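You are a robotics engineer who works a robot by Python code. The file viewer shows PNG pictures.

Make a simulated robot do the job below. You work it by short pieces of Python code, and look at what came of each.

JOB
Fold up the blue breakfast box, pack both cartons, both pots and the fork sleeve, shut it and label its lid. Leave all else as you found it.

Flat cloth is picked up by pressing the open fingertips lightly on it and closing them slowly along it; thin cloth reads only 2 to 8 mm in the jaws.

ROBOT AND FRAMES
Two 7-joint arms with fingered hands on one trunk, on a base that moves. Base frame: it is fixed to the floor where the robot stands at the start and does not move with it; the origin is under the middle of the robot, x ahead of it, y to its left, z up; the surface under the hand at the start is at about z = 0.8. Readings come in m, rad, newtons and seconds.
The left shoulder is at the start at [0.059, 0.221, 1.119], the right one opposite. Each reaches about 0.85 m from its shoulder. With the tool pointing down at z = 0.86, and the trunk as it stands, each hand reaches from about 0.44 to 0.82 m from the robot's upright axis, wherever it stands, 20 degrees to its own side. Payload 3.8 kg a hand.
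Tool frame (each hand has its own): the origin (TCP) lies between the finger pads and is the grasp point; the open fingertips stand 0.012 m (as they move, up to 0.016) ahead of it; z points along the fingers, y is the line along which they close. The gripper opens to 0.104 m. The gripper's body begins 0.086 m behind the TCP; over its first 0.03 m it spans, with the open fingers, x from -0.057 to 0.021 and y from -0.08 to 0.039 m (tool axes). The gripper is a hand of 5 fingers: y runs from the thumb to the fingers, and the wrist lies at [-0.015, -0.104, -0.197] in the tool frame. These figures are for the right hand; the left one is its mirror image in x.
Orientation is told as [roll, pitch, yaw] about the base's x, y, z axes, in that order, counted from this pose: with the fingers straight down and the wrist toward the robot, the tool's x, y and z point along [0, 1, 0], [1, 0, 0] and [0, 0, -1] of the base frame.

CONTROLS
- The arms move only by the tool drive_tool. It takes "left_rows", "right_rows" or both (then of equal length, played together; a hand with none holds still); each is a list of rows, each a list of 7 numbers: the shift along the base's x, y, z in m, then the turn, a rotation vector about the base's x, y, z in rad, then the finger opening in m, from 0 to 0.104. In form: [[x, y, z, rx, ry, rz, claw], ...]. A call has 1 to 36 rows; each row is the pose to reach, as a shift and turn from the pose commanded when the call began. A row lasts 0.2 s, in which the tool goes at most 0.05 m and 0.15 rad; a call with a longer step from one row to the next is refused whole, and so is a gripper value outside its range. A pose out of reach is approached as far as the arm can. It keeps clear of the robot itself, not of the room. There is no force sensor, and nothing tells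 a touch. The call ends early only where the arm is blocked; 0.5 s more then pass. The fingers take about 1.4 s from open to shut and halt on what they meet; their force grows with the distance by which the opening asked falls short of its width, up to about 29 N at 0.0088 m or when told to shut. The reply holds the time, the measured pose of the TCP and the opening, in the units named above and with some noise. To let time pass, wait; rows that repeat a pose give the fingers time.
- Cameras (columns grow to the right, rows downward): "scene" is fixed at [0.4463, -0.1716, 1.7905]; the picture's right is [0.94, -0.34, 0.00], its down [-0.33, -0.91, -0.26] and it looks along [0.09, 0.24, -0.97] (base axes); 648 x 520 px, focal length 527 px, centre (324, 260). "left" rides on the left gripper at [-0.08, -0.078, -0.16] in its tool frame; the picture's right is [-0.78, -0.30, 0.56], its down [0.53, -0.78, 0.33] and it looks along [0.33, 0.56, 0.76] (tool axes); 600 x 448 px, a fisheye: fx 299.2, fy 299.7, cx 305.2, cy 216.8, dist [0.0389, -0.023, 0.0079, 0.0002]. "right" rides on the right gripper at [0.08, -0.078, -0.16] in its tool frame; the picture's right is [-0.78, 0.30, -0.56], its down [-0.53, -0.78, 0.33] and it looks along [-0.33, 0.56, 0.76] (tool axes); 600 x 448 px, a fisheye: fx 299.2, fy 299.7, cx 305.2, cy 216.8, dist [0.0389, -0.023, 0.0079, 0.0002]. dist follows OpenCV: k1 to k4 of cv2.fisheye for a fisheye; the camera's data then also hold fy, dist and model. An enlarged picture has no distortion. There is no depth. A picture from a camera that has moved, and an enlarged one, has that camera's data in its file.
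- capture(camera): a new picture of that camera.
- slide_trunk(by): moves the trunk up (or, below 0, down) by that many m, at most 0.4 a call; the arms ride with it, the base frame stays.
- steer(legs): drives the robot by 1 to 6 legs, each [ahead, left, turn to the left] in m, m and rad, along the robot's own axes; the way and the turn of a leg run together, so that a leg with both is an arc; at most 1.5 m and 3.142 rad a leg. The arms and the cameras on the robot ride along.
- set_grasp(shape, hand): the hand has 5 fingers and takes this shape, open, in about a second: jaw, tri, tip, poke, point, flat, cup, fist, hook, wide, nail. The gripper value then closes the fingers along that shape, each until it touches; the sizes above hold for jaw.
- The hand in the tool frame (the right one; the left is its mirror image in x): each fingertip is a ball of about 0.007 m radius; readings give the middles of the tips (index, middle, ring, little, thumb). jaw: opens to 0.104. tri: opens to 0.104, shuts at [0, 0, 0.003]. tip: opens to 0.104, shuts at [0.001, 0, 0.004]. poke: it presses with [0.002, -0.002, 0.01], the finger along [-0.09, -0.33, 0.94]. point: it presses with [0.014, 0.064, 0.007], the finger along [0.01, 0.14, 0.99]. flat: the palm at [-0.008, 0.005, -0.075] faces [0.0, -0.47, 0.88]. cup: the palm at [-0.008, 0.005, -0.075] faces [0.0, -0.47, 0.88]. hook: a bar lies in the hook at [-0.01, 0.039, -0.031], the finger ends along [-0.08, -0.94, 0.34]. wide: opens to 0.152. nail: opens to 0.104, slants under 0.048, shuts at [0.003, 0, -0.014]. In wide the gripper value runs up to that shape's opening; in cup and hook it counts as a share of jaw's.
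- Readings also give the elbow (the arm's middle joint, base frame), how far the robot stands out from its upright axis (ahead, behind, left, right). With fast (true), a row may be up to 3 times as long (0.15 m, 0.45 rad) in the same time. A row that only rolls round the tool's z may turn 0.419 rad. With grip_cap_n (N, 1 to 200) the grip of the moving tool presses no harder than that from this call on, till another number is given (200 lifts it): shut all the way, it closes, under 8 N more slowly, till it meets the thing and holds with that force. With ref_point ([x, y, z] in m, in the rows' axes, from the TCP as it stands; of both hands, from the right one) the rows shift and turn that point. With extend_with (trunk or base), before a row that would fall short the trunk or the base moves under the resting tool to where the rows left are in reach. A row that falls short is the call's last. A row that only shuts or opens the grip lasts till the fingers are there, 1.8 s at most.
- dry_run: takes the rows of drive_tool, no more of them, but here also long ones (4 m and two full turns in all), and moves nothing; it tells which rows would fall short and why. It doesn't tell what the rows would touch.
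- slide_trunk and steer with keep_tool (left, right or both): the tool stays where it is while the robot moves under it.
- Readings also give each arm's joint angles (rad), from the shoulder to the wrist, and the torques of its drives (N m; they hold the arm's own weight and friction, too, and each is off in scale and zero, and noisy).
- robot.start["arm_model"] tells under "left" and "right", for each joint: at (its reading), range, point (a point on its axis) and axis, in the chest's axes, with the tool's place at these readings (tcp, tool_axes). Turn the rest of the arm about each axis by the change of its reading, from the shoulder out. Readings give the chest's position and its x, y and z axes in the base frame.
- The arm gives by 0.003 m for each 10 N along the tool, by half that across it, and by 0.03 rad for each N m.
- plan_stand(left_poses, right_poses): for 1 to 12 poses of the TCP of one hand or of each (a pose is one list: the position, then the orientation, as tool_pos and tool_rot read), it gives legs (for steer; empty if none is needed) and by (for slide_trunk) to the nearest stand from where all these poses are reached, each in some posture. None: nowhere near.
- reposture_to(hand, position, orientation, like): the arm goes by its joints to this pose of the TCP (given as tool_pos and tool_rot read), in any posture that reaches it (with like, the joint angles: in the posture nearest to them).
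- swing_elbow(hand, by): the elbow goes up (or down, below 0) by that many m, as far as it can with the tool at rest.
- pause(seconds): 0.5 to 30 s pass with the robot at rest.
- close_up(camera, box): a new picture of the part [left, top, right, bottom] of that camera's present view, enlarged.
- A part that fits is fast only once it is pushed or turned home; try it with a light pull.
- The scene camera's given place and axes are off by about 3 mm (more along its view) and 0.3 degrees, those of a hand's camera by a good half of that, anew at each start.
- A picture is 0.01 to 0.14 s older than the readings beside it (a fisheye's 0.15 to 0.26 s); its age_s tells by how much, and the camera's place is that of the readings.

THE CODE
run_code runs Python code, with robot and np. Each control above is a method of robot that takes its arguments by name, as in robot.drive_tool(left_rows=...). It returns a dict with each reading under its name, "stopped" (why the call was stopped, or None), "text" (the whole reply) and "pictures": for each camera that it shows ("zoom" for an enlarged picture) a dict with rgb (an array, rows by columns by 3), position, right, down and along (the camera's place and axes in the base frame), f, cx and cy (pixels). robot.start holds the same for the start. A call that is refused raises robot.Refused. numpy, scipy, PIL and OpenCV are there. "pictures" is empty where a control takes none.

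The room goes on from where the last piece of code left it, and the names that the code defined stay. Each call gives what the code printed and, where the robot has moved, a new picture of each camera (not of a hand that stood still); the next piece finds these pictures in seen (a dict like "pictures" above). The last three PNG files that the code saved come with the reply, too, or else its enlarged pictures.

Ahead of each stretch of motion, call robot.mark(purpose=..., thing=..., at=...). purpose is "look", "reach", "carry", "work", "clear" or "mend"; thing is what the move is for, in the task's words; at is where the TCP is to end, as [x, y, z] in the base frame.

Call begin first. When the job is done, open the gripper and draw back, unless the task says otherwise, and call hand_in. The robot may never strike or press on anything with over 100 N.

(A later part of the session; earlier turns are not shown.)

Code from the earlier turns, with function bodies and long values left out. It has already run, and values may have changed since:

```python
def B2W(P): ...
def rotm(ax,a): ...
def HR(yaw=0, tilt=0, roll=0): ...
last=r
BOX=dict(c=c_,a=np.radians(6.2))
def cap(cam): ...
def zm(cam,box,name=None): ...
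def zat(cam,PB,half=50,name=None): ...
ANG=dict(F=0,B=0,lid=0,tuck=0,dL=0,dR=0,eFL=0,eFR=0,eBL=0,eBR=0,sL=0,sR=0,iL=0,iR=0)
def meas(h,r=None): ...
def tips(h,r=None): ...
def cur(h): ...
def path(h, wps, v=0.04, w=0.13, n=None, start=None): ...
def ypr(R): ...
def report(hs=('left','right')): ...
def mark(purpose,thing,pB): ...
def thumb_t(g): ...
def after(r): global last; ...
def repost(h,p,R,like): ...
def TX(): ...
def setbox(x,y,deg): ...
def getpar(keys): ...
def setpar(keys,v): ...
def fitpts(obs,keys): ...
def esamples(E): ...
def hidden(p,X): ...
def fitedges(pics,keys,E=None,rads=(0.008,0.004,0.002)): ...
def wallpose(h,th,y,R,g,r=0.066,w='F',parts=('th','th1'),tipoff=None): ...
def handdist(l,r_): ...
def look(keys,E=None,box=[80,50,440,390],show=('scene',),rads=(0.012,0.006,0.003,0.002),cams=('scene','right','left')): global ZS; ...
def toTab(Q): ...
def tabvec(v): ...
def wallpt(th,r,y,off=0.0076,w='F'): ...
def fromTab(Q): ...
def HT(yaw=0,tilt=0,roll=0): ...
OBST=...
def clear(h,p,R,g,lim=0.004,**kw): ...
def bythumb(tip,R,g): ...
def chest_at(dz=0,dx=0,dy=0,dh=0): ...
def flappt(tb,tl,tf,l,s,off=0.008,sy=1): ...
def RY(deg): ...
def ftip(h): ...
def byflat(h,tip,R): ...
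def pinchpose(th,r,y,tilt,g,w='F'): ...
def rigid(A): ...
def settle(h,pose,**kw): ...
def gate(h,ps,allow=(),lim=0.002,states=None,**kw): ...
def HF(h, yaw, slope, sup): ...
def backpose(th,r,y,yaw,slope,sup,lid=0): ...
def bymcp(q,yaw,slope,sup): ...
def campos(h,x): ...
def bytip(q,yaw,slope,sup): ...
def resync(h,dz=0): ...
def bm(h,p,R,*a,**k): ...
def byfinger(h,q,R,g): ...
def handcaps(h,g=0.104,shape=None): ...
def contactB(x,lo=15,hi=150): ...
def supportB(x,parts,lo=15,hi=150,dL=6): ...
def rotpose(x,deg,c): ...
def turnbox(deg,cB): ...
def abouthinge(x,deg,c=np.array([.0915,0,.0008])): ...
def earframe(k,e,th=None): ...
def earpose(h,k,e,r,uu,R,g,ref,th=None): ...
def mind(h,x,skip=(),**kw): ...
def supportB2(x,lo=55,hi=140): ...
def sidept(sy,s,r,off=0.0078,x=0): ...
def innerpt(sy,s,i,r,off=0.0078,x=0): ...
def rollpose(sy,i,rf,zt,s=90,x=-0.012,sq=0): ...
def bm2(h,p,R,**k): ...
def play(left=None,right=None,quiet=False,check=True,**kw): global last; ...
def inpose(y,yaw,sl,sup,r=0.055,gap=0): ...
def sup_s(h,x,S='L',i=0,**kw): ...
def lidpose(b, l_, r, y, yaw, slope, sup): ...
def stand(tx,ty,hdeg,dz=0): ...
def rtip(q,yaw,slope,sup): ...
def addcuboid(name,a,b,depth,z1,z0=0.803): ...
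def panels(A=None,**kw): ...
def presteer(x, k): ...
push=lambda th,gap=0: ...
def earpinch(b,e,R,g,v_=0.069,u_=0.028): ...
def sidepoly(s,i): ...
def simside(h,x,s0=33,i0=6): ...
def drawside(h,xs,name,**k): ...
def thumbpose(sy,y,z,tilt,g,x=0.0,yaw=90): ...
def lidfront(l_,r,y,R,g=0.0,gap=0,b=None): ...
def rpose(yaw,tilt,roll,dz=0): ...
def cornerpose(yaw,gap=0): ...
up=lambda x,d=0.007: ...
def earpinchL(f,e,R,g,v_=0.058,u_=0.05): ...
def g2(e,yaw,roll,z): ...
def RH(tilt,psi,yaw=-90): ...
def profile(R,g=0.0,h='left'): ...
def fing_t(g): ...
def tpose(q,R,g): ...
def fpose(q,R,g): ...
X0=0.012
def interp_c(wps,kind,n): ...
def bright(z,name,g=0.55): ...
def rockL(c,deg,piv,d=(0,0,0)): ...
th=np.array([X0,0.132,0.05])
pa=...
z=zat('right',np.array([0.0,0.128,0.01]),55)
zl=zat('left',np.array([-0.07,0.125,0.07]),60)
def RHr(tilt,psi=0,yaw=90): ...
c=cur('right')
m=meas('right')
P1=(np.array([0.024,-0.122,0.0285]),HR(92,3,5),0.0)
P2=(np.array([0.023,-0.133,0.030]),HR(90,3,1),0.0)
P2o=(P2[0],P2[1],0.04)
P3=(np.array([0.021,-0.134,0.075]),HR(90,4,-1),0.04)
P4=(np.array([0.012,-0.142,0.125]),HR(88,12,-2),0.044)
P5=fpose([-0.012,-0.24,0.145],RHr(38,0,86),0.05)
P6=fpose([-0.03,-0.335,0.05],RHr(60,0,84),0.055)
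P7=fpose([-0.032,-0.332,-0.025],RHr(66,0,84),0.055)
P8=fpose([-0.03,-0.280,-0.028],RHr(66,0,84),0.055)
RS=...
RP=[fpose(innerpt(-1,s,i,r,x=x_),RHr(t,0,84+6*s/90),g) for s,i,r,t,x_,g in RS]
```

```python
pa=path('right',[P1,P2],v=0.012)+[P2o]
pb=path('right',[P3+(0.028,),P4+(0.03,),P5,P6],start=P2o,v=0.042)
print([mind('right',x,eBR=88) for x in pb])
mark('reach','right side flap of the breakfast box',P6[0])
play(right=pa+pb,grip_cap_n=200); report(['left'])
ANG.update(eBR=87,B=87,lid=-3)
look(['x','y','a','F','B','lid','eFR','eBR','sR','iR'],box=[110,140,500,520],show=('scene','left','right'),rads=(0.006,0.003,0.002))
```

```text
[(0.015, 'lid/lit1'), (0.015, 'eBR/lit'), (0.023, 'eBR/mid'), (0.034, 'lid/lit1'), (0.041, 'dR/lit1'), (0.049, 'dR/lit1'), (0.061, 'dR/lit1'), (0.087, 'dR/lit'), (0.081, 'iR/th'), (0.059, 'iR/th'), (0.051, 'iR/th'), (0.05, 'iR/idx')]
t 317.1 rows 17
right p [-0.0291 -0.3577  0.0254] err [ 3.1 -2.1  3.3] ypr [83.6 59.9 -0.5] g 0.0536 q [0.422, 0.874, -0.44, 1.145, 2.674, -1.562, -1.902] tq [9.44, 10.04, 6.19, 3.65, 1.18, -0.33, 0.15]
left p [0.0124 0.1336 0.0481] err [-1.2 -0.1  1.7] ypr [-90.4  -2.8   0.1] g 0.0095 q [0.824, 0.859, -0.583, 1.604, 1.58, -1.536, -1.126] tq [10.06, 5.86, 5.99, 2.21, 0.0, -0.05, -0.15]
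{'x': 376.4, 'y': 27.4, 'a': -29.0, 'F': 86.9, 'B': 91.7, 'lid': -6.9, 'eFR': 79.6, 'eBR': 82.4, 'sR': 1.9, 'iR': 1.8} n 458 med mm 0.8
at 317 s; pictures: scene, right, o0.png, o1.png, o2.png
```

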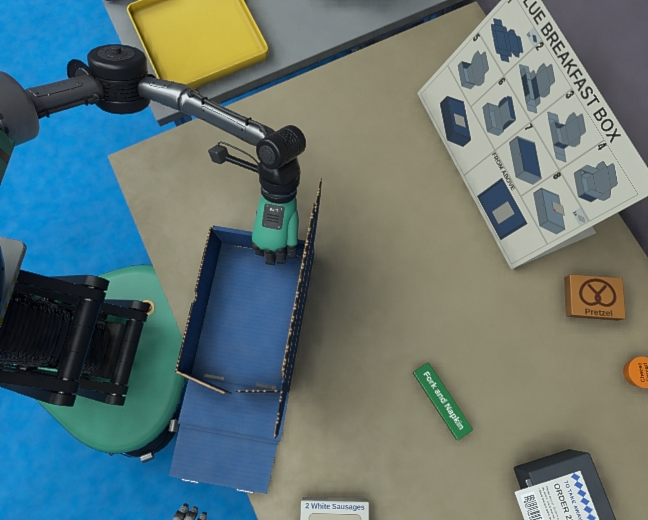

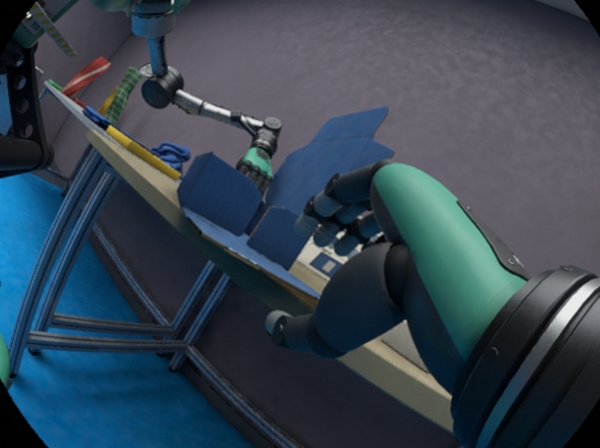

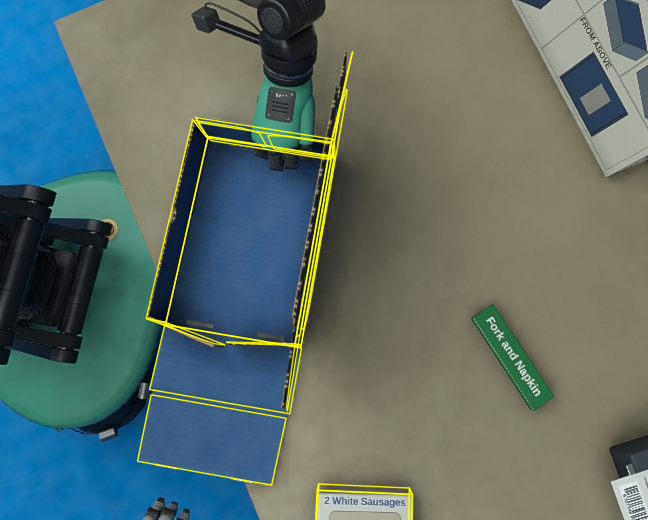

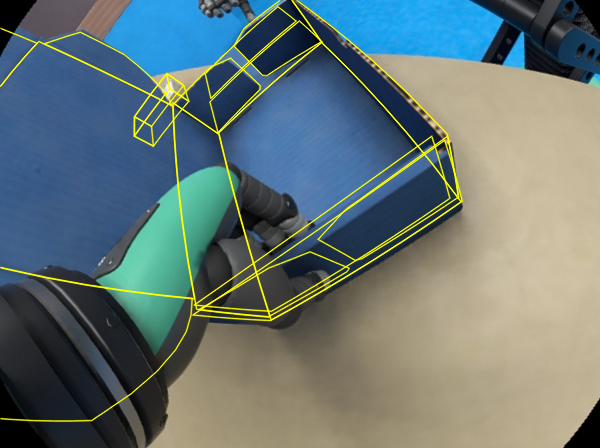

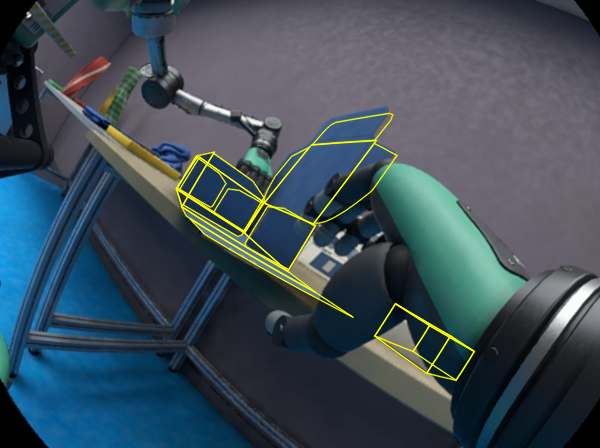

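```python
zs=zm('scene',[200,300,350,450]); bright(zs,'a.png',0.7)
zr=zm('right',[230,90,430,290]); bright(zr,'b.png',0.7)
zl=zm('left',[100,40,300,240]); bright(zl,'c.png',0.7)
```

```text
at 317 s; pictures: a.png, b.png, c.png
```

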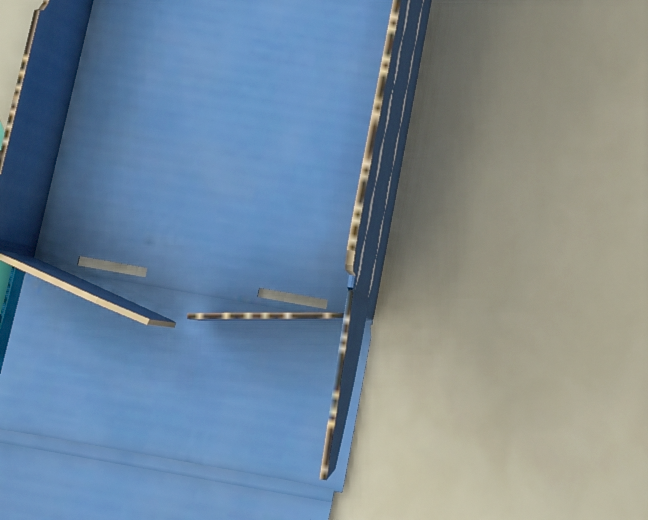

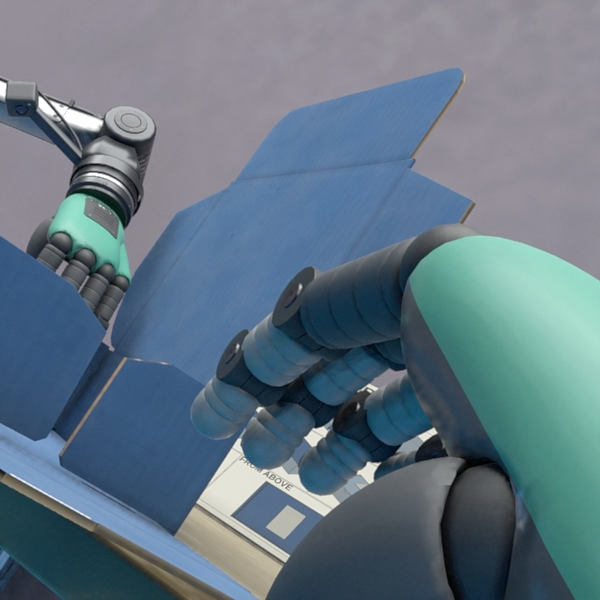

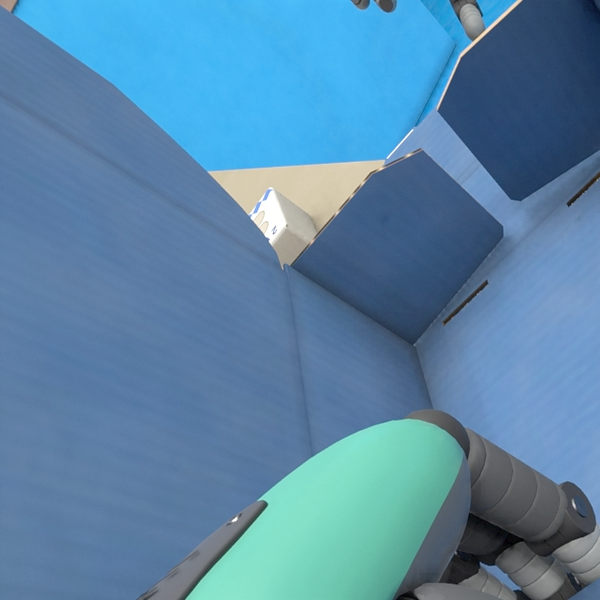

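```python
obs=[(zs,113,266,(-.048,-.126,0.001)),(zs,292,298,(.048,-.126,0.001)),(zs,372,321,('base',1)),(zs,343,491,('sR',2)),(zs,324,478,('dR',7)),(zs,350,287,('lid',1)),(zs,188,316,('eBR',3)),
(zr,473,203,('dR',7)),(zr,414,160,('lid',1)),(zr,234,181,('lid',2)),(zr,175,535,('base',1)),(zl,415,345,('base',1)),(zl,288,265,('B',1)),(zl,420,150,('eBR',3))]
fitpts(obs,['x','y','a','B','lid','eBR','dR'])
look(['x','y','a','F','B','lid','eFR','eBR','tuck','dR','dL'],box=[110,140,500,520],show=('scene','left','right'),rads=(0.003,0.002))
print(panels()['dR'].round(4)); print(panels()['B'].round(4))
```

```text
{'x': np.float64(379.9), 'y': np.float64(27.6), 'a': np.float64(-29.4), 'B': np.float64(90.6), 'lid': np.float64(-2.7), 'eBR': np.float64(80.5), 'dR': np.float64(-1.4)} res mm [1.2 1.4 1.2 0.3 0.8 0.6 1.3 1.  1.7 2.7 0.7 4.3 4.2 2.3]
{'x': 376.5, 'y': 28.6, 'a': -28.9, 'F': 89.3, 'B': 87.5, 'lid': 1.3, 'eFR': 78.9, 'eBR': 80.4, 'tuck': -2.5, 'dR': -0.5, 'dL': -1.3} n 496 med mm 0.78
[[ 0.0951 -0.122   0.0847]
 [ 0.0953 -0.134   0.0877]
 [ 0.0955 -0.146   0.0937]
 [ 0.0958 -0.158   0.1037]
 [ 0.0963 -0.171   0.1187]
 [ 0.0967 -0.183   0.1367]
 [ 0.0973 -0.196   0.1607]
 [ 0.0987 -0.196   0.2287]
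 [ 0.0986 -0.122   0.2547]]
[[ 0.0915 -0.13    0.0008]
 [ 0.0951 -0.13    0.0827]
 [ 0.0951  0.13    0.0827]
 [ 0.0915  0.13    0.0008]]
at 317 s; pictures: o0.png, o1.png, o2.png
```

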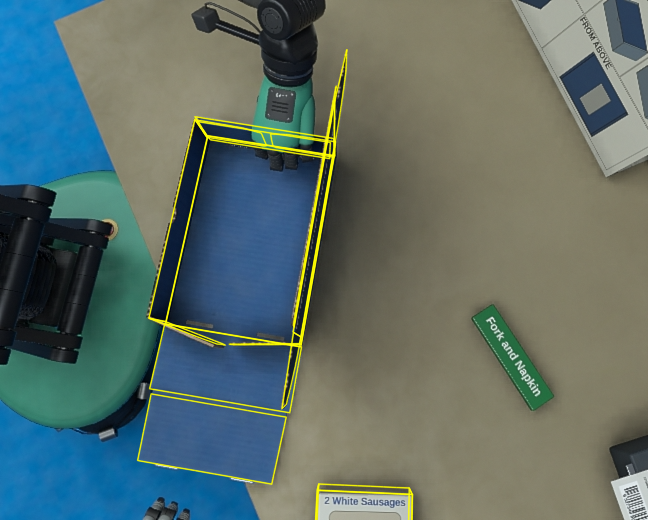

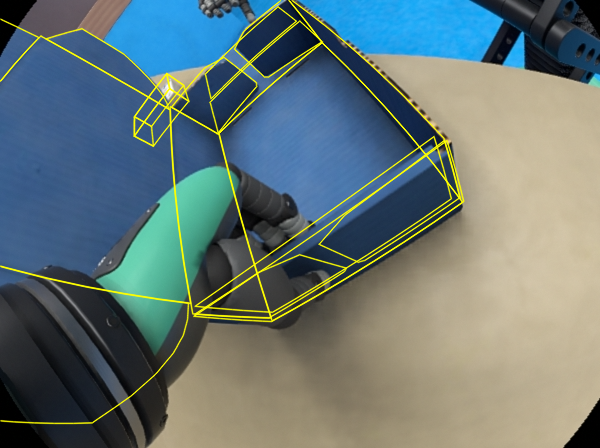

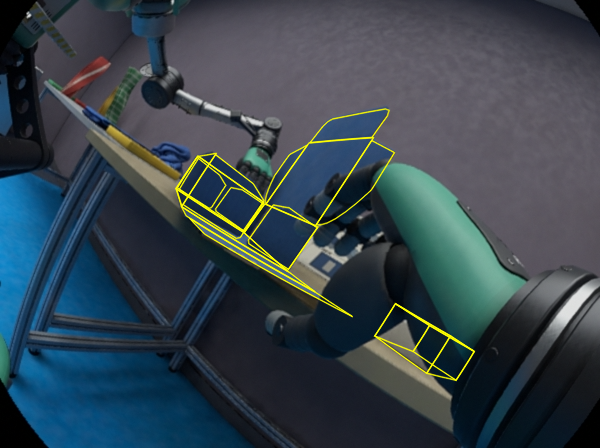

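```python
ANG.update(B=88.5,lid=0)
P7=fpose([-0.032,-0.328,-0.018],RHr(65,0,84),0.055); P8=fpose([-0.03,-0.281,-0.024],RHr(66,0,84),0.055)
RS=[(20,4,.056,64,-.026,.052),(38,10,.05,61,-.018,.048),(54,16,.046,59,-.008,.046)]
RP=[fpose(innerpt(-1,s,i,r,x=x_),RHr(t,0,84+6*s/90),g) for s,i,r,t,x_,g in RS]
pa=path('right',[P7+(0.03,),P8+(0.024,)]+[x+(0.024,) for x in RP])
for x in pa: print((x[0]+x[1]@fing_t(x[2])).round(3),mind('right',x),mind('right',x,skip=('iR','sR')))
mark('work','right side wall of the breakfast box',pa[-1][0])
play(right=pa); report(['left'])
ANG.update(sR=50,iR=22)
look(['x','y','a','B','lid','sR','iR'],box=[110,140,500,520],show=('scene','left','right'),rads=(0.01,0.005,0.002))
```

```text
[-0.036 -0.338  0.03 ] (0.031, 'iR/idx') (0.064, 'table/ring')
[-0.034 -0.334 -0.003] (0.024, 'iR/idx') (0.05, 'table/lit')
[-0.032 -0.328 -0.018] (0.028, 'iR/idx') (0.045, 'table/lit')
[-0.031 -0.304 -0.022] (0.014, 'iR/mid') (0.03, 'table/lit')
[-0.03  -0.281 -0.024] (-0.003, 'iR/mid1') (0.017, 'table/lit')
[-0.029 -0.277 -0.013] (-0.008, 'iR/ring') (0.013, 'table/lit')
[-0.028 -0.275  0.014] (-0.003, 'iR/mid') (0.019, 'table/ring')
[-0.026 -0.272  0.042] (0.018, 'iR/th') (0.041, 'table/ring')
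[-0.024 -0.265  0.062] (-0.005, 'iR/th') (0.043, 'table/th')
[-0.02  -0.251  0.08 ] (0.007, 'iR/th') (0.038, 'table/th')
[-0.016 -0.235  0.095] (0.025, 'iR/th') (0.042, 'table/th')
[-0.011 -0.218  0.108] (0.041, 'iR/th') (0.05, 'table/th')
[-0.008 -0.208  0.114] (0.049, 'iR/th') (0.056, 'table/th')
t 320.1 rows 13
right p [-0.0046 -0.2283  0.0952] err [ 4.1 -1.5  4.6] ypr [86.9 59.2 -0.2] g 0.0462 q [0.489, 0.681, -0.37, 1.445, 2.421, -1.33, -1.593] tq [11.0, 5.23, 5.81, 6.29, 1.3, 0.01, 0.13]
left p [0.0158 0.1332 0.0461] err [ 0.4  3.1 -0.3] ypr [-91.6  -2.5  -0.1] g 0.0102 q [0.82, 0.86, -0.579, 1.599, 1.585, -1.536, -1.134] tq [11.5, 3.44, 6.4, 3.38, 0.79, 0.56, -0.11]
{'x': 376.7, 'y': 38.5, 'a': -29.0, 'B': 80.8, 'lid': 6.3, 'sR': 53.2, 'iR': -7.8} n 282 med mm 0.82
at 320 s; pictures: scene, right, o0.png, o1.png, o2.png
```

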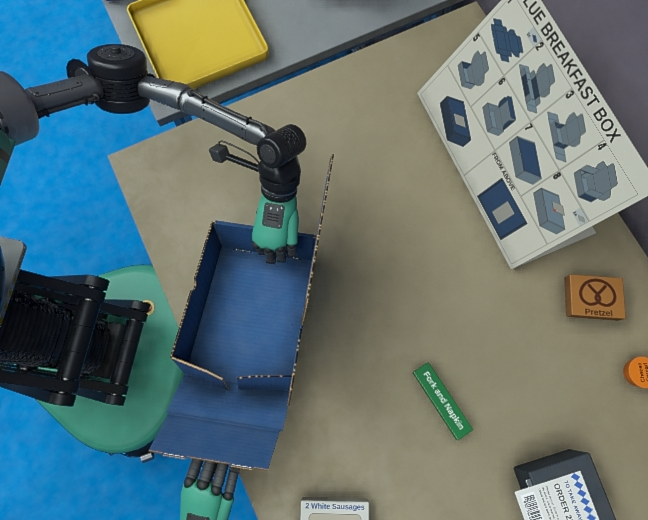

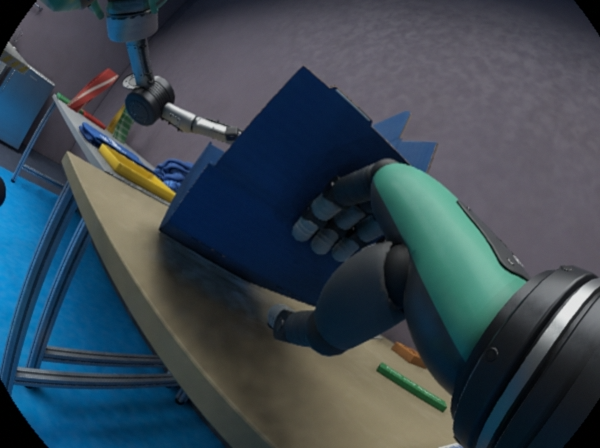

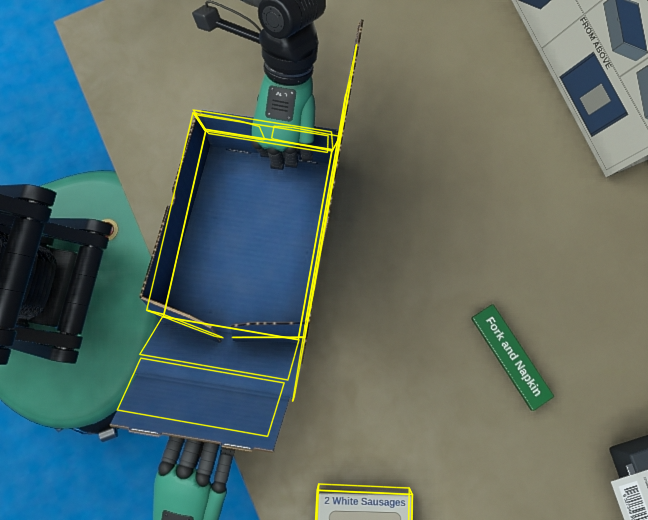

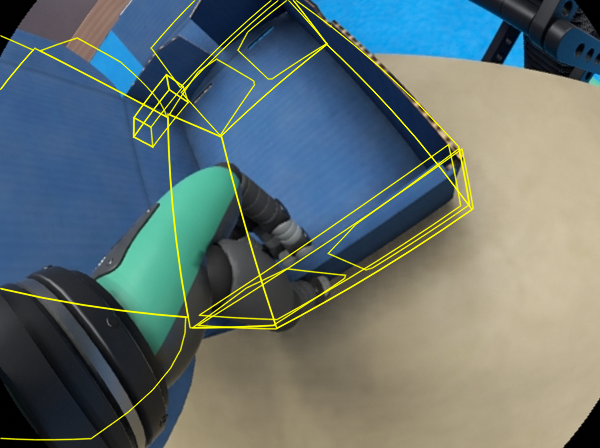

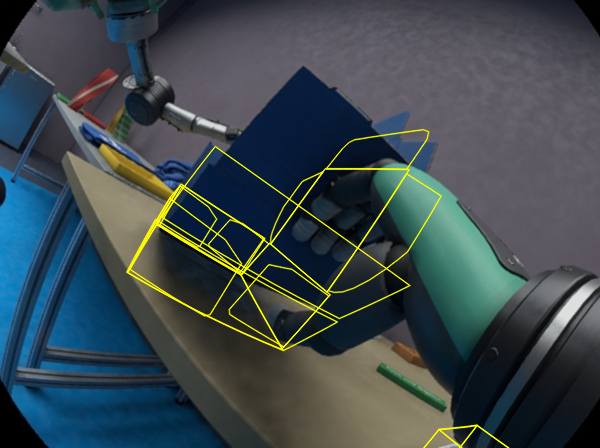

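```python
setbox(0.3765,0.0286,-28.9); ANG.update(B=88.5,lid=0)
zs=zm('scene',[130,300,350,477]); bright(zs,'a.png',0.7)
zs2=zm('scene',[170,140,370,300]); bright(zs2,'b.png',0.7)
zr=zm('right',[140,40,440,340]); bright(zr,'c.png',0.6)
```

```text
at 320 s; pictures: a.png, b.png, c.png
```

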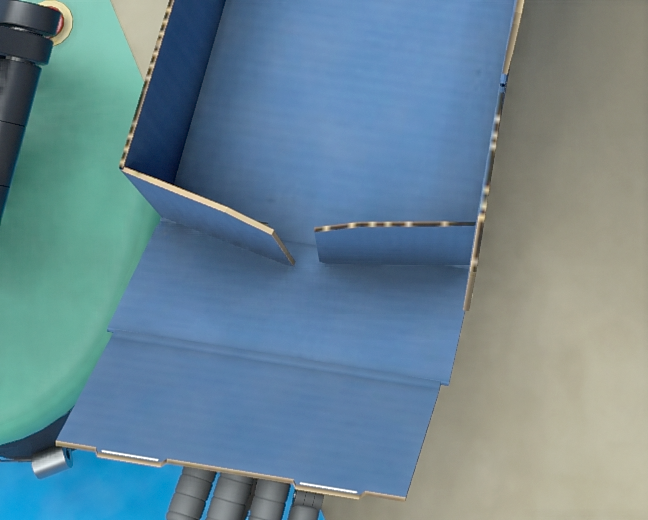

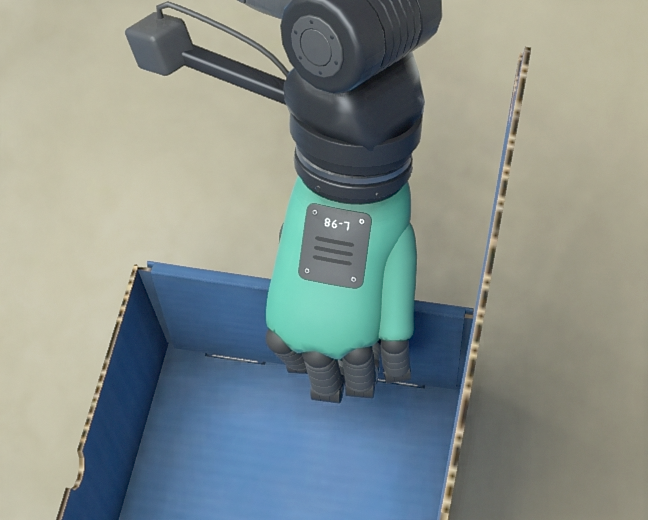

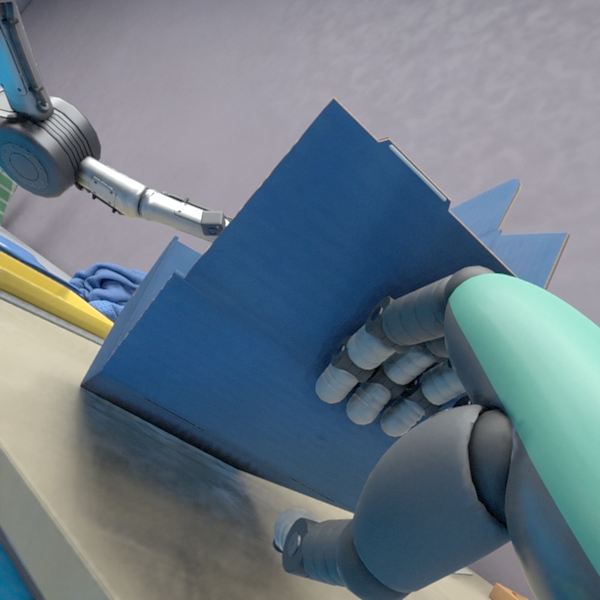

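```python
def rigid(A):
    Rx=rotm([1,0,0],np.radians(A['roll'])); Ry=rotm([0,1,0],np.radians(A['pitch'])); piv=np.array([0.0915,0.133 if A['roll']<0 else -0.133,0])
    return lambda P:(np.asarray(P)-piv)@(Rx@Ry).T+piv+[0,0,A['dz']*1e-3], Rx@Ry
ANG.update(roll=-12,sR=35,iR=8)
obs=[(zs,121,167,('F',1)),(zs,161,219,('base',0)),(zs,108,331,('sR',1)),(zs,449,385,('sR',2)),(zs,56,443,('iR',1)),(zs,406,499,('iR',2)),(zs,468,309,('dR',7)),(zs2,527,48,('dL',7)),(zs2,136,266,('F',2)),
(zr,82,386,('base',0)),(zr,174,273,('sR',1)),(zr,334,98,('iR',1)),(zr,176,237,('F',1)),(zr,567,234,('dR',7))]
fitpts(obs,['x','y','a','roll','pitch','sR','iR','B','F'])
look(['x','y','a','roll','pitch','sR','iR','B','F','lid'],box=[110,140,500,520],show=('scene','left','right'),rads=(0.003,0.002))
print(panels()['iR'].round(3),panels()['sR'].round(3)); print(tips('right').round(3)); print(tips('left').round(3)); report()
```

```text
{'x': np.float64(378.1), 'y': np.float64(19.4), 'a': np.float64(-28.6), 'roll': np.float64(-13.0), 'pitch': np.float64(0.4), 'sR': np.float64(32.4), 'iR': np.float64(8.9), 'B': np.float64(87.3), 'F': np.float64(85.0)} res mm [3.7 2.4 2.4 2.1 1.9 1.4 7.1 5.3 1.6 9.3 2.  4.2 4.  5.2]
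{'x': 380.2, 'y': 17.7, 'a': -28.5, 'roll': -14.4, 'pitch': -2.1, 'sR': 29.7, 'iR': 11.2, 'B': 86.5, 'F': 83.2, 'lid': -2.1} n 390 med mm 0.84
[[-0.091 -0.19   0.123]
 [-0.09  -0.236  0.189]
 [ 0.082 -0.234  0.196]
 [ 0.087 -0.188  0.13 ]] [[-0.092 -0.126  0.06 ]
 [-0.094 -0.186  0.118]
 [ 0.091 -0.184  0.125]
 [ 0.092 -0.124  0.067]]
[[-0.02  -0.201  0.119]
 [-0.001 -0.204  0.118]
 [ 0.014 -0.206  0.121]
 [ 0.028 -0.217  0.13 ]
 [-0.016 -0.234  0.066]]
[[0.006 0.133 0.044]
 [0.019 0.131 0.045]
 [0.035 0.131 0.048]
 [0.05  0.126 0.058]
 [0.009 0.152 0.044]]
left p [0.0083 0.1409 0.0461] err [ 0.4  3.1 -0.3] ypr [-92.   -2.5  -0.1] g 0.0102 q [0.82, 0.86, -0.579, 1.599, 1.585, -1.536, -1.134] tq [11.5, 3.44, 6.4, 3.38, 0.79, 0.56, -0.11]
right p [-0.0147 -0.2204  0.0952] err [ 4.1 -1.5  4.6] ypr [86.5 59.2 -0.2] g 0.0462 q [0.489, 0.681, -0.37, 1.445, 2.421, -1.33, -1.593] tq [11.0, 5.23, 5.81, 6.29, 1.3, 0.01, 0.13]
at 320 s; pictures: o0.png, o1.png, o2.png
```

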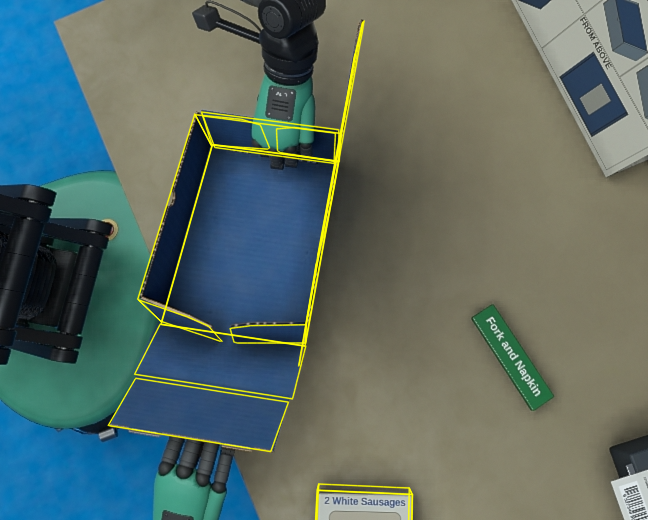

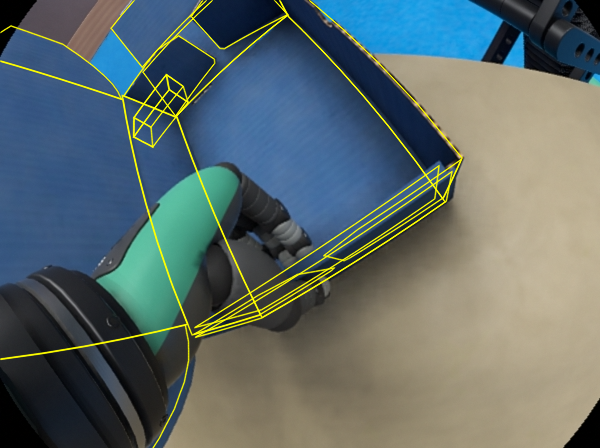

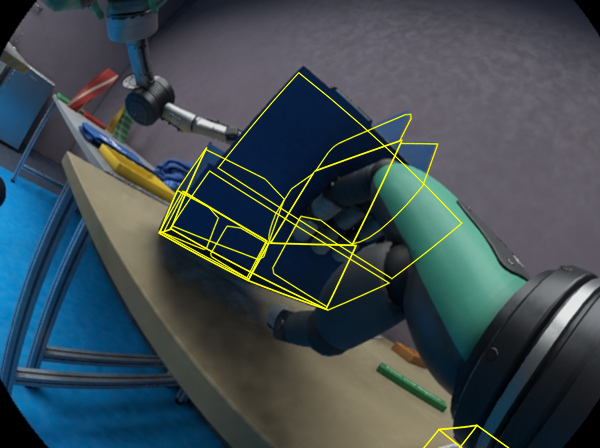

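```python
setbox(0.3765,0.0286,-28.9); ANG.update(roll=0,pitch=0,B=88,lid=0,F=88)
c=cur('left'); print(c[0],ypr(c[1]))
piv=np.array([c[0][0],0.131,0.045])
pa=[rockL(c,a,piv,(0,0,dz)) for a,dz in [(2,0),(6,0),(10,0),(14,0),(17,0),(19,0)]]
print(pa[-1][0],ypr(pa[-1][1]),clear('left',pa[-1][0],pa[-1][1],0.008,lim=0.006))
mark('mend','breakfast box',pa[-1][0])
play(left=pa); report(['right']); print(tips('left').round(3))
ANG.update(sR=50,iR=22,roll=-1)
look(['x','y','a','roll','B','F','lid','sR','iR'],box=[110,140,500,520],show=('scene','left','right'),rads=(0.01,0.005,0.002))
```

```text
[0.01536452 0.13012951 0.04639043] [-91.6  -3.    0. ]
[0.01536452 0.13062962 0.04659808] [-91.7  16.    0.6] ['eBL/lit 0', 'sL/th -0', 'iL/lit -3']
t 321.9 rows 6
left p [0.0163 0.1321 0.044 ] err [ 0.9  1.5 -2.6] ypr [-91.5  16.3   0.3] g 0.0084 q [0.689, 0.843, -0.428, 1.466, 1.843, -1.501, -1.346] tq [12.3, 6.41, 7.05, 3.47, 1.11, 0.31, -0.1]
right p [-0.0043 -0.228   0.095 ] err [ 4.5 -1.2  4.4] ypr [86.9 59.1 -0.2] g 0.0468 q [0.49, 0.681, -0.37, 1.445, 2.421, -1.328, -1.593] tq [11.53, 6.1, 5.6, 4.97, 1.19, -0.12, 0.13]
[[0.013 0.122 0.044]
 [0.026 0.123 0.046]
 [0.043 0.123 0.047]
 [0.058 0.122 0.06 ]
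 [0.017 0.14  0.04 ]]
{'x': 372.5, 'y': 32.0, 'a': -29.7, 'roll': -2.9, 'B': 80.0, 'F': 87.2, 'lid': 7.3, 'sR': 49.0, 'iR': 28.5} n 323 med mm 0.89
at 322 s; pictures: scene, left, o0.png, o1.png, o2.png
```

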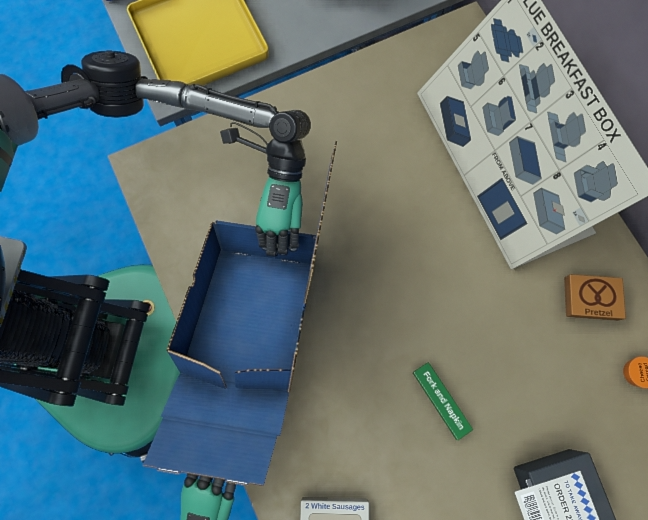

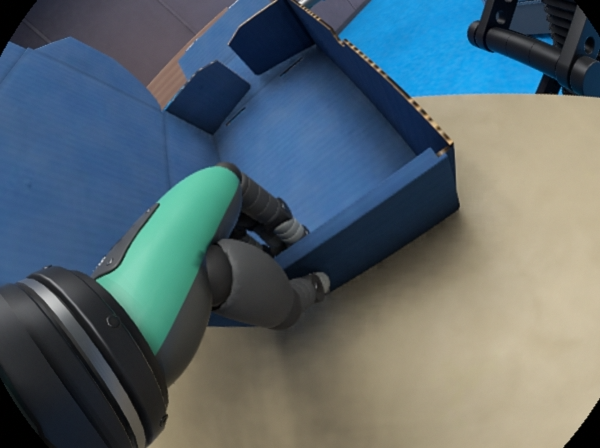

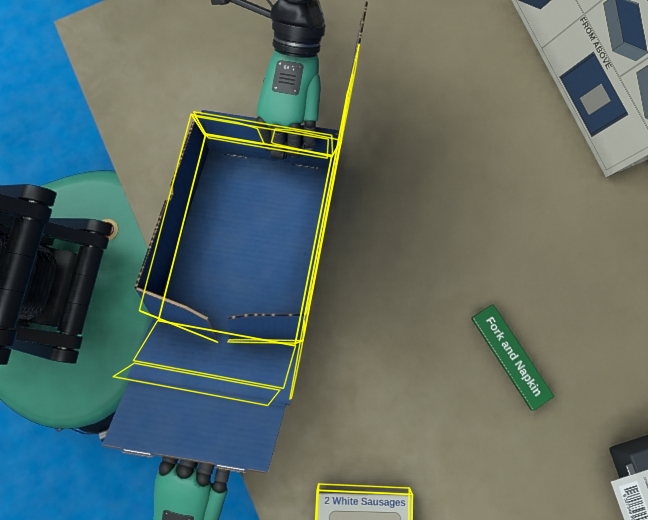

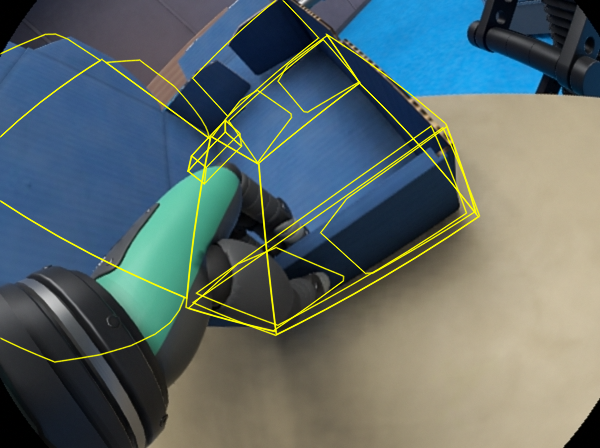

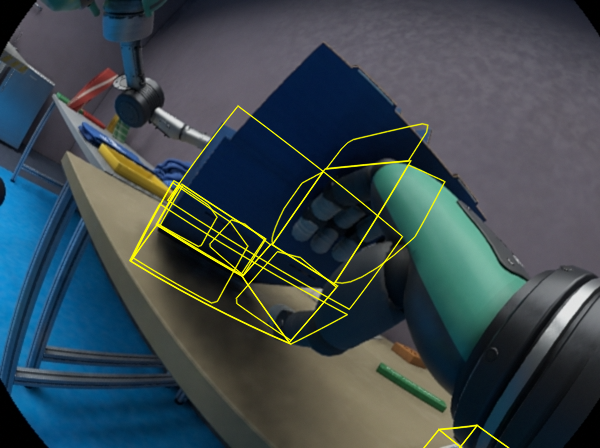

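```python
setbox(0.3765,0.0286,-28.9); ANG.update(roll=0,pitch=0,B=88,lid=0,F=88)
c=cur('left')
piv=np.array([c[0][0],0.131,0.045])
pa=[rockL(c,-a,piv,(0,0,0.001*a/34)) for a in (2.5,7.5,12.5,17.5,22.5,27,31,33.5)]
print(pa[-1][0],ypr(pa[-1][1]),clear('left',pa[-1][0],pa[-1][1],0.008,lim=0.006),bm2('left',*pa[-1][:2]))
mark('mend','breakfast box',pa[-1][0])
play(left=pa); report(['right']); print(tips('left').round(3))
zs=zm('scene',[130,300,350,477]); bright(zs,'a.png',0.7)
cap('right'); zr=zm('right',[140,40,440,340]); bright(zr,'c.png',0.6)
```

```text
[0.01536452 0.12980911 0.04711349] [-91.7 -17.5  -0.4] ['eBL/idx 1', 'sL/th1 -2', 'iL/idx -2'] 0.78
t 323.9 rows 8
left p [0.0144 0.1319 0.0472] err [-1.   2.1  0.1] ypr [-91.2 -16.5  -0.3] g 0.0086 q [0.923, 0.819, -0.7, 1.66, 1.374, -1.628, -0.983] tq [11.7, 5.28, 5.93, 2.93, 0.02, -0.08, -0.01]
right p [-0.0043 -0.2282  0.0949] err [ 4.5 -1.5  4.3] ypr [86.9 59.1 -0.2] g 0.0466 q [0.489, 0.681, -0.37, 1.445, 2.421, -1.328, -1.593] tq [11.46, 5.67, 5.64, 5.43, 1.25, -0.04, 0.13]
[[0.011 0.124 0.042]
 [0.025 0.123 0.043]
 [0.041 0.124 0.046]
 [0.056 0.115 0.055]
 [0.014 0.143 0.048]]
at 324 s; pictures: scene, left, a.png, c.png
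```

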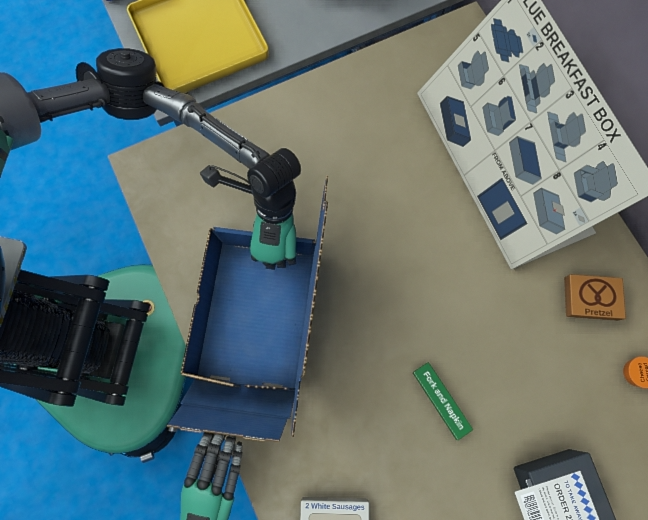

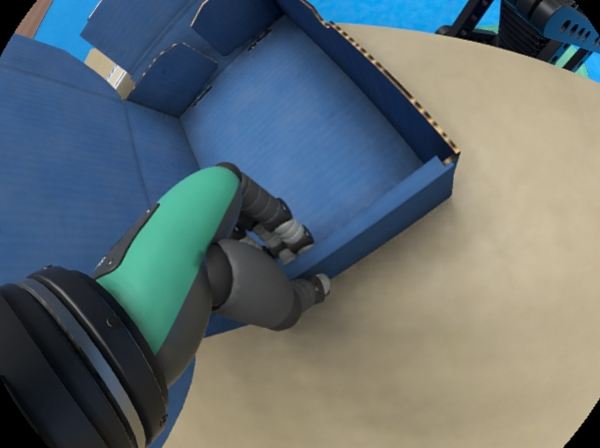

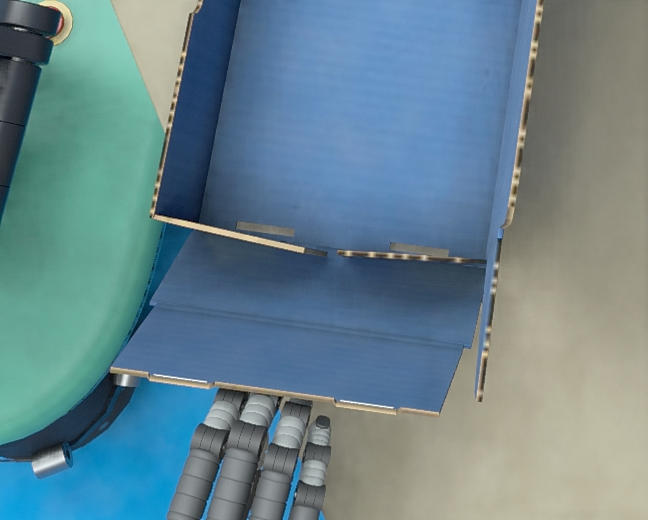

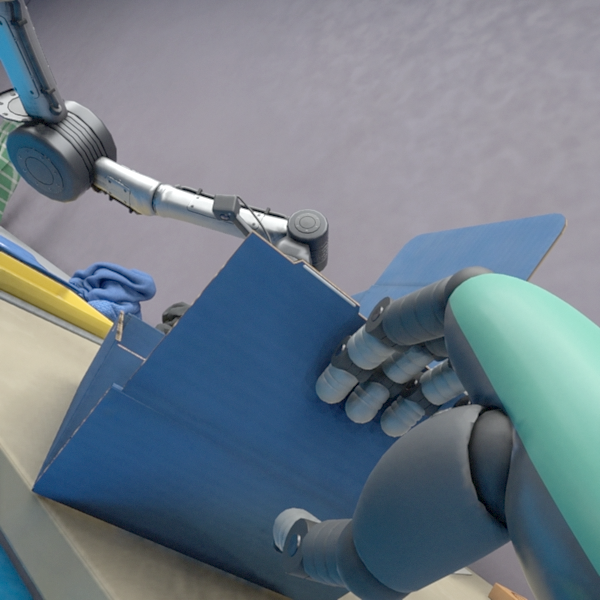

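```python
ANG.update(roll=-0.5,sR=52,iR=18,B=87,lid=-3)
obs=[(zs,152,215,('F',1)),(zs,266,230,(-.048,-.126,0.001)),(zs,420,249,(.048,-.126,0.001)),(zs,150,305,('sR',1)),(zs,471,348,('sR',2)),(zs,112,370,('iR',1)),(zs,440,414,('iR',2)),(zs,480,401,('dR',7)),
(zr,33,491,('base',0)),(zr,113,385,('sR',1)),(zr,252,232,('iR',1)),(zr,121,313,('F',1))]
fitpts(obs,['x','y','a','roll','sR','iR','B','F'])
look(['x','y','a','roll','sR','iR','B','F','lid','eFR','eBR'],box=[110,140,500,520],show=('scene','left','right'),rads=(0.003,0.002))
print(panels()['iR'].round(3),panels()['sR'].round(3),panels()['dR'].round(3)); print(tips('right').round(3)); print(tips('left').round(3)); report()
```

```text
{'x': np.float64(384.8), 'y': np.float64(26.5), 'a': np.float64(-27.0), 'roll': np.float64(-0.3), 'sR': np.float64(55.9), 'iR': np.float64(14.0), 'B': np.float64(87.6), 'F': np.float64(83.1)} res mm [ 4.5  1.9  1.8  1.7  1.4  2.5  0.6  0.5  5.   3.2  2.6 11.5]
{'x': 385.4, 'y': 29.1, 'a': -27.4, 'roll': 0.2, 'sR': 52.5, 'iR': 18.6, 'B': 88.1, 'F': 85.2, 'lid': -2.8, 'eFR': 81.0, 'eBR': 82.8} n 430 med mm 0.72
[[-0.089 -0.187  0.072]
 [-0.086 -0.213  0.148]
 [ 0.086 -0.213  0.148]
 [ 0.089 -0.187  0.072]] [[-0.092 -0.133  0.001]
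 [-0.092 -0.184  0.067]
 [ 0.092 -0.184  0.067]
 [ 0.092 -0.133  0.001]] [[ 0.094 -0.122  0.085]
 [ 0.095 -0.134  0.088]
 [ 0.095 -0.146  0.094]
 [ 0.096 -0.158  0.104]
 [ 0.098 -0.171  0.118]
 [ 0.099 -0.184  0.136]
 [ 0.101 -0.197  0.16 ]
 [ 0.107 -0.197  0.228]
 [ 0.108 -0.123  0.254]]
[[-0.023 -0.213  0.119]
 [-0.006 -0.214  0.119]
 [ 0.011 -0.219  0.121]
 [ 0.024 -0.23   0.13 ]
 [-0.02  -0.246  0.066]]
[[0.006 0.119 0.042]
 [0.021 0.118 0.043]
 [0.037 0.118 0.046]
 [0.051 0.109 0.055]
 [0.011 0.138 0.048]]
left p [0.0102 0.1269 0.0472] err [-0.9  2.1  0.1] ypr [-92.7 -16.5  -0.3] g 0.0086 q [0.923, 0.819, -0.7, 1.66, 1.374, -1.628, -0.983] tq [11.7, 5.28, 5.93, 2.93, 0.02, -0.08, -0.01]
right p [-0.0181 -0.2326  0.0949] err [ 4.4 -1.6  4.3] ypr [85.3 59.1 -0.2] g 0.0466 q [0.489, 0.681, -0.37, 1.445, 2.421, -1.328, -1.593] tq [11.46, 5.67, 5.64, 5.43, 1.25, -0.04, 0.13]
at 324 s; pictures: o0.png, o1.png, o2.png
```

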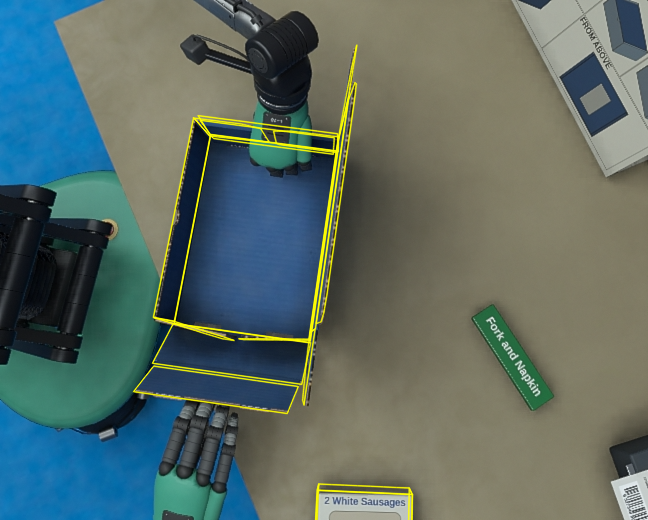

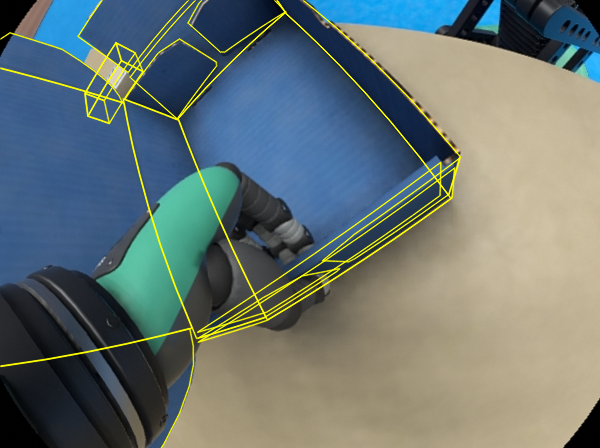

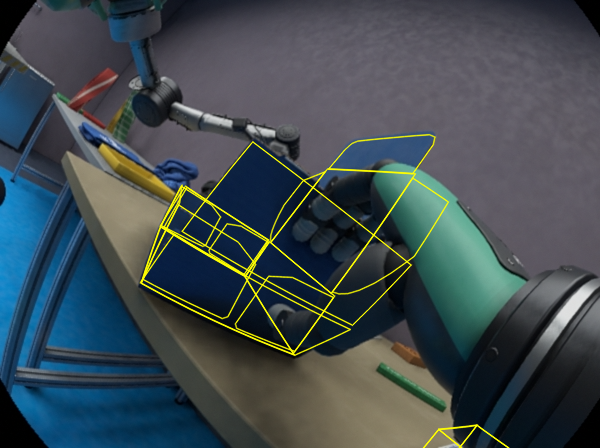

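```python
w=B2W(np.array([0,-0.0015,0])); setbox(w[0],w[1],-27.3); ANG['roll']=0
XR=-0.006
Wp=[fpose(innerpt(-1,68,22,.051,x=-0.017),RHr(58,0,87),.05)+(0.02,),fpose(innerpt(-1,84,30,.05,x=-0.012),RHr(58,0,89),.053)+(0.018,),rollpose(-1,46,.049,.072,x=XR)+(0.014,),rollpose(-1,62,.048,.069,x=XR)+(0.012,),rollpose(-1,78,.047,.066,x=XR)+(0.012,),rollpose(-1,96,.046,.062,x=XR)+(0.012,)]
pa=path('right',Wp,w=0.1)
for x in pa: print((x[0]+x[1]@thumb_t(x[2])).round(3),(x[0]+x[1]@fing_t(x[2])).round(3),ypr(x[1])[1],round(x[2],3),mind('right',x,skip=('iR','sR','eFR','eBR')),handdist(cur('left'),x)[0])
mark('work','right inner wall of the breakfast box',pa[-1][0])
play(right=pa); report(['left']); print(tips('right').round(3))
ANG.update(sR=90,iR=96,eFR=90,eBR=90)
look(['x','y','a','B','F','lid','sR','iR'],box=[110,140,500,520],show=('scene','right'),rads=(0.005,0.003,0.002))
bright(zat('left',np.array([0.0,-0.128,0.03]),60),'a.png')
```

```text
[-0.023 -0.235  0.068] [-0.02  -0.202  0.121] 58.8 0.047 (0.061, 'table/th') 0.26
[-0.02  -0.219  0.078] [-0.018 -0.184  0.132] 58.3 0.049 (0.069, 'dR/lit') 0.243
[-0.018 -0.202  0.081] [-0.016 -0.167  0.136] 58.0 0.05 (0.065, 'dR/lit1') 0.226
[-0.016 -0.184  0.082] [-0.014 -0.148  0.137] 58.0 0.052 (0.061, 'dR/lit1') 0.208
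[-0.013 -0.168  0.082] [-0.013 -0.131  0.138] 58.0 0.053 (0.057, 'dR/lit1') 0.19
[-0.01  -0.154  0.079] [-0.009 -0.115  0.136] 56.8 0.054 (0.052, 'dR/lit1') 0.174
[-0.006 -0.143  0.074] [-0.006 -0.102  0.13 ] 55.2 0.054 (0.048, 'dR/lit1') 0.16
[-0.006 -0.141  0.072] [-0.006 -0.096  0.125] 50.7 0.055 (0.048, 'dR/lit1') 0.153
[-0.006 -0.141  0.07 ] [-0.006 -0.091  0.119] 45.2 0.055 (0.048, 'dR/lit1') 0.148
[-0.006 -0.141  0.069] [-0.006 -0.087  0.112] 39.7 0.054 (0.048, 'dR/lit1') 0.144
[-0.006 -0.141  0.067] [-0.006 -0.084  0.104] 34.1 0.053 (0.047, 'dR/lit1') 0.141
[-0.006 -0.141  0.065] [-0.006 -0.082  0.095] 28.6 0.051 (0.047, 'dR/lit1') 0.139
[-0.006 -0.141  0.063] [-0.006 -0.082  0.091] 25.8 0.05 (0.047, 'dR/lit1') 0.138
t 326.9 rows 13
right p [-0.0018 -0.1168  0.0847] err [ 4.2 -4.4  4.3] ypr [89.7 25.6 -0.9] g 0.0445 q [0.915, 0.637, -0.819, 1.625, 1.854, -1.112, -1.065] tq [12.24, 1.51, 4.92, 3.77, 0.39, 0.57, 0.13]
left p [0.013  0.1294 0.047 ] err [ 1.7  3.1 -0.1] ypr [-92.8 -16.5  -0.2] g 0.0091 q [0.923, 0.819, -0.7, 1.66, 1.374, -1.627, -0.983] tq [11.78, 3.7, 6.47, 3.79, 0.8, 0.23, 0.01]
[[-0.008 -0.088  0.094]
 [ 0.009 -0.086  0.095]
 [ 0.026 -0.092  0.097]
 [ 0.04  -0.096  0.108]
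 [-0.002 -0.14   0.07 ]]
{'x': 385.9, 'y': 30.2, 'a': -26.9, 'B': 87.7, 'F': 85.8, 'lid': -1.7, 'sR': 90.0, 'iR': 87.9} n 421 med mm 0.69
at 327 s; pictures: scene, right, o0.png, o1.png, a.png
```

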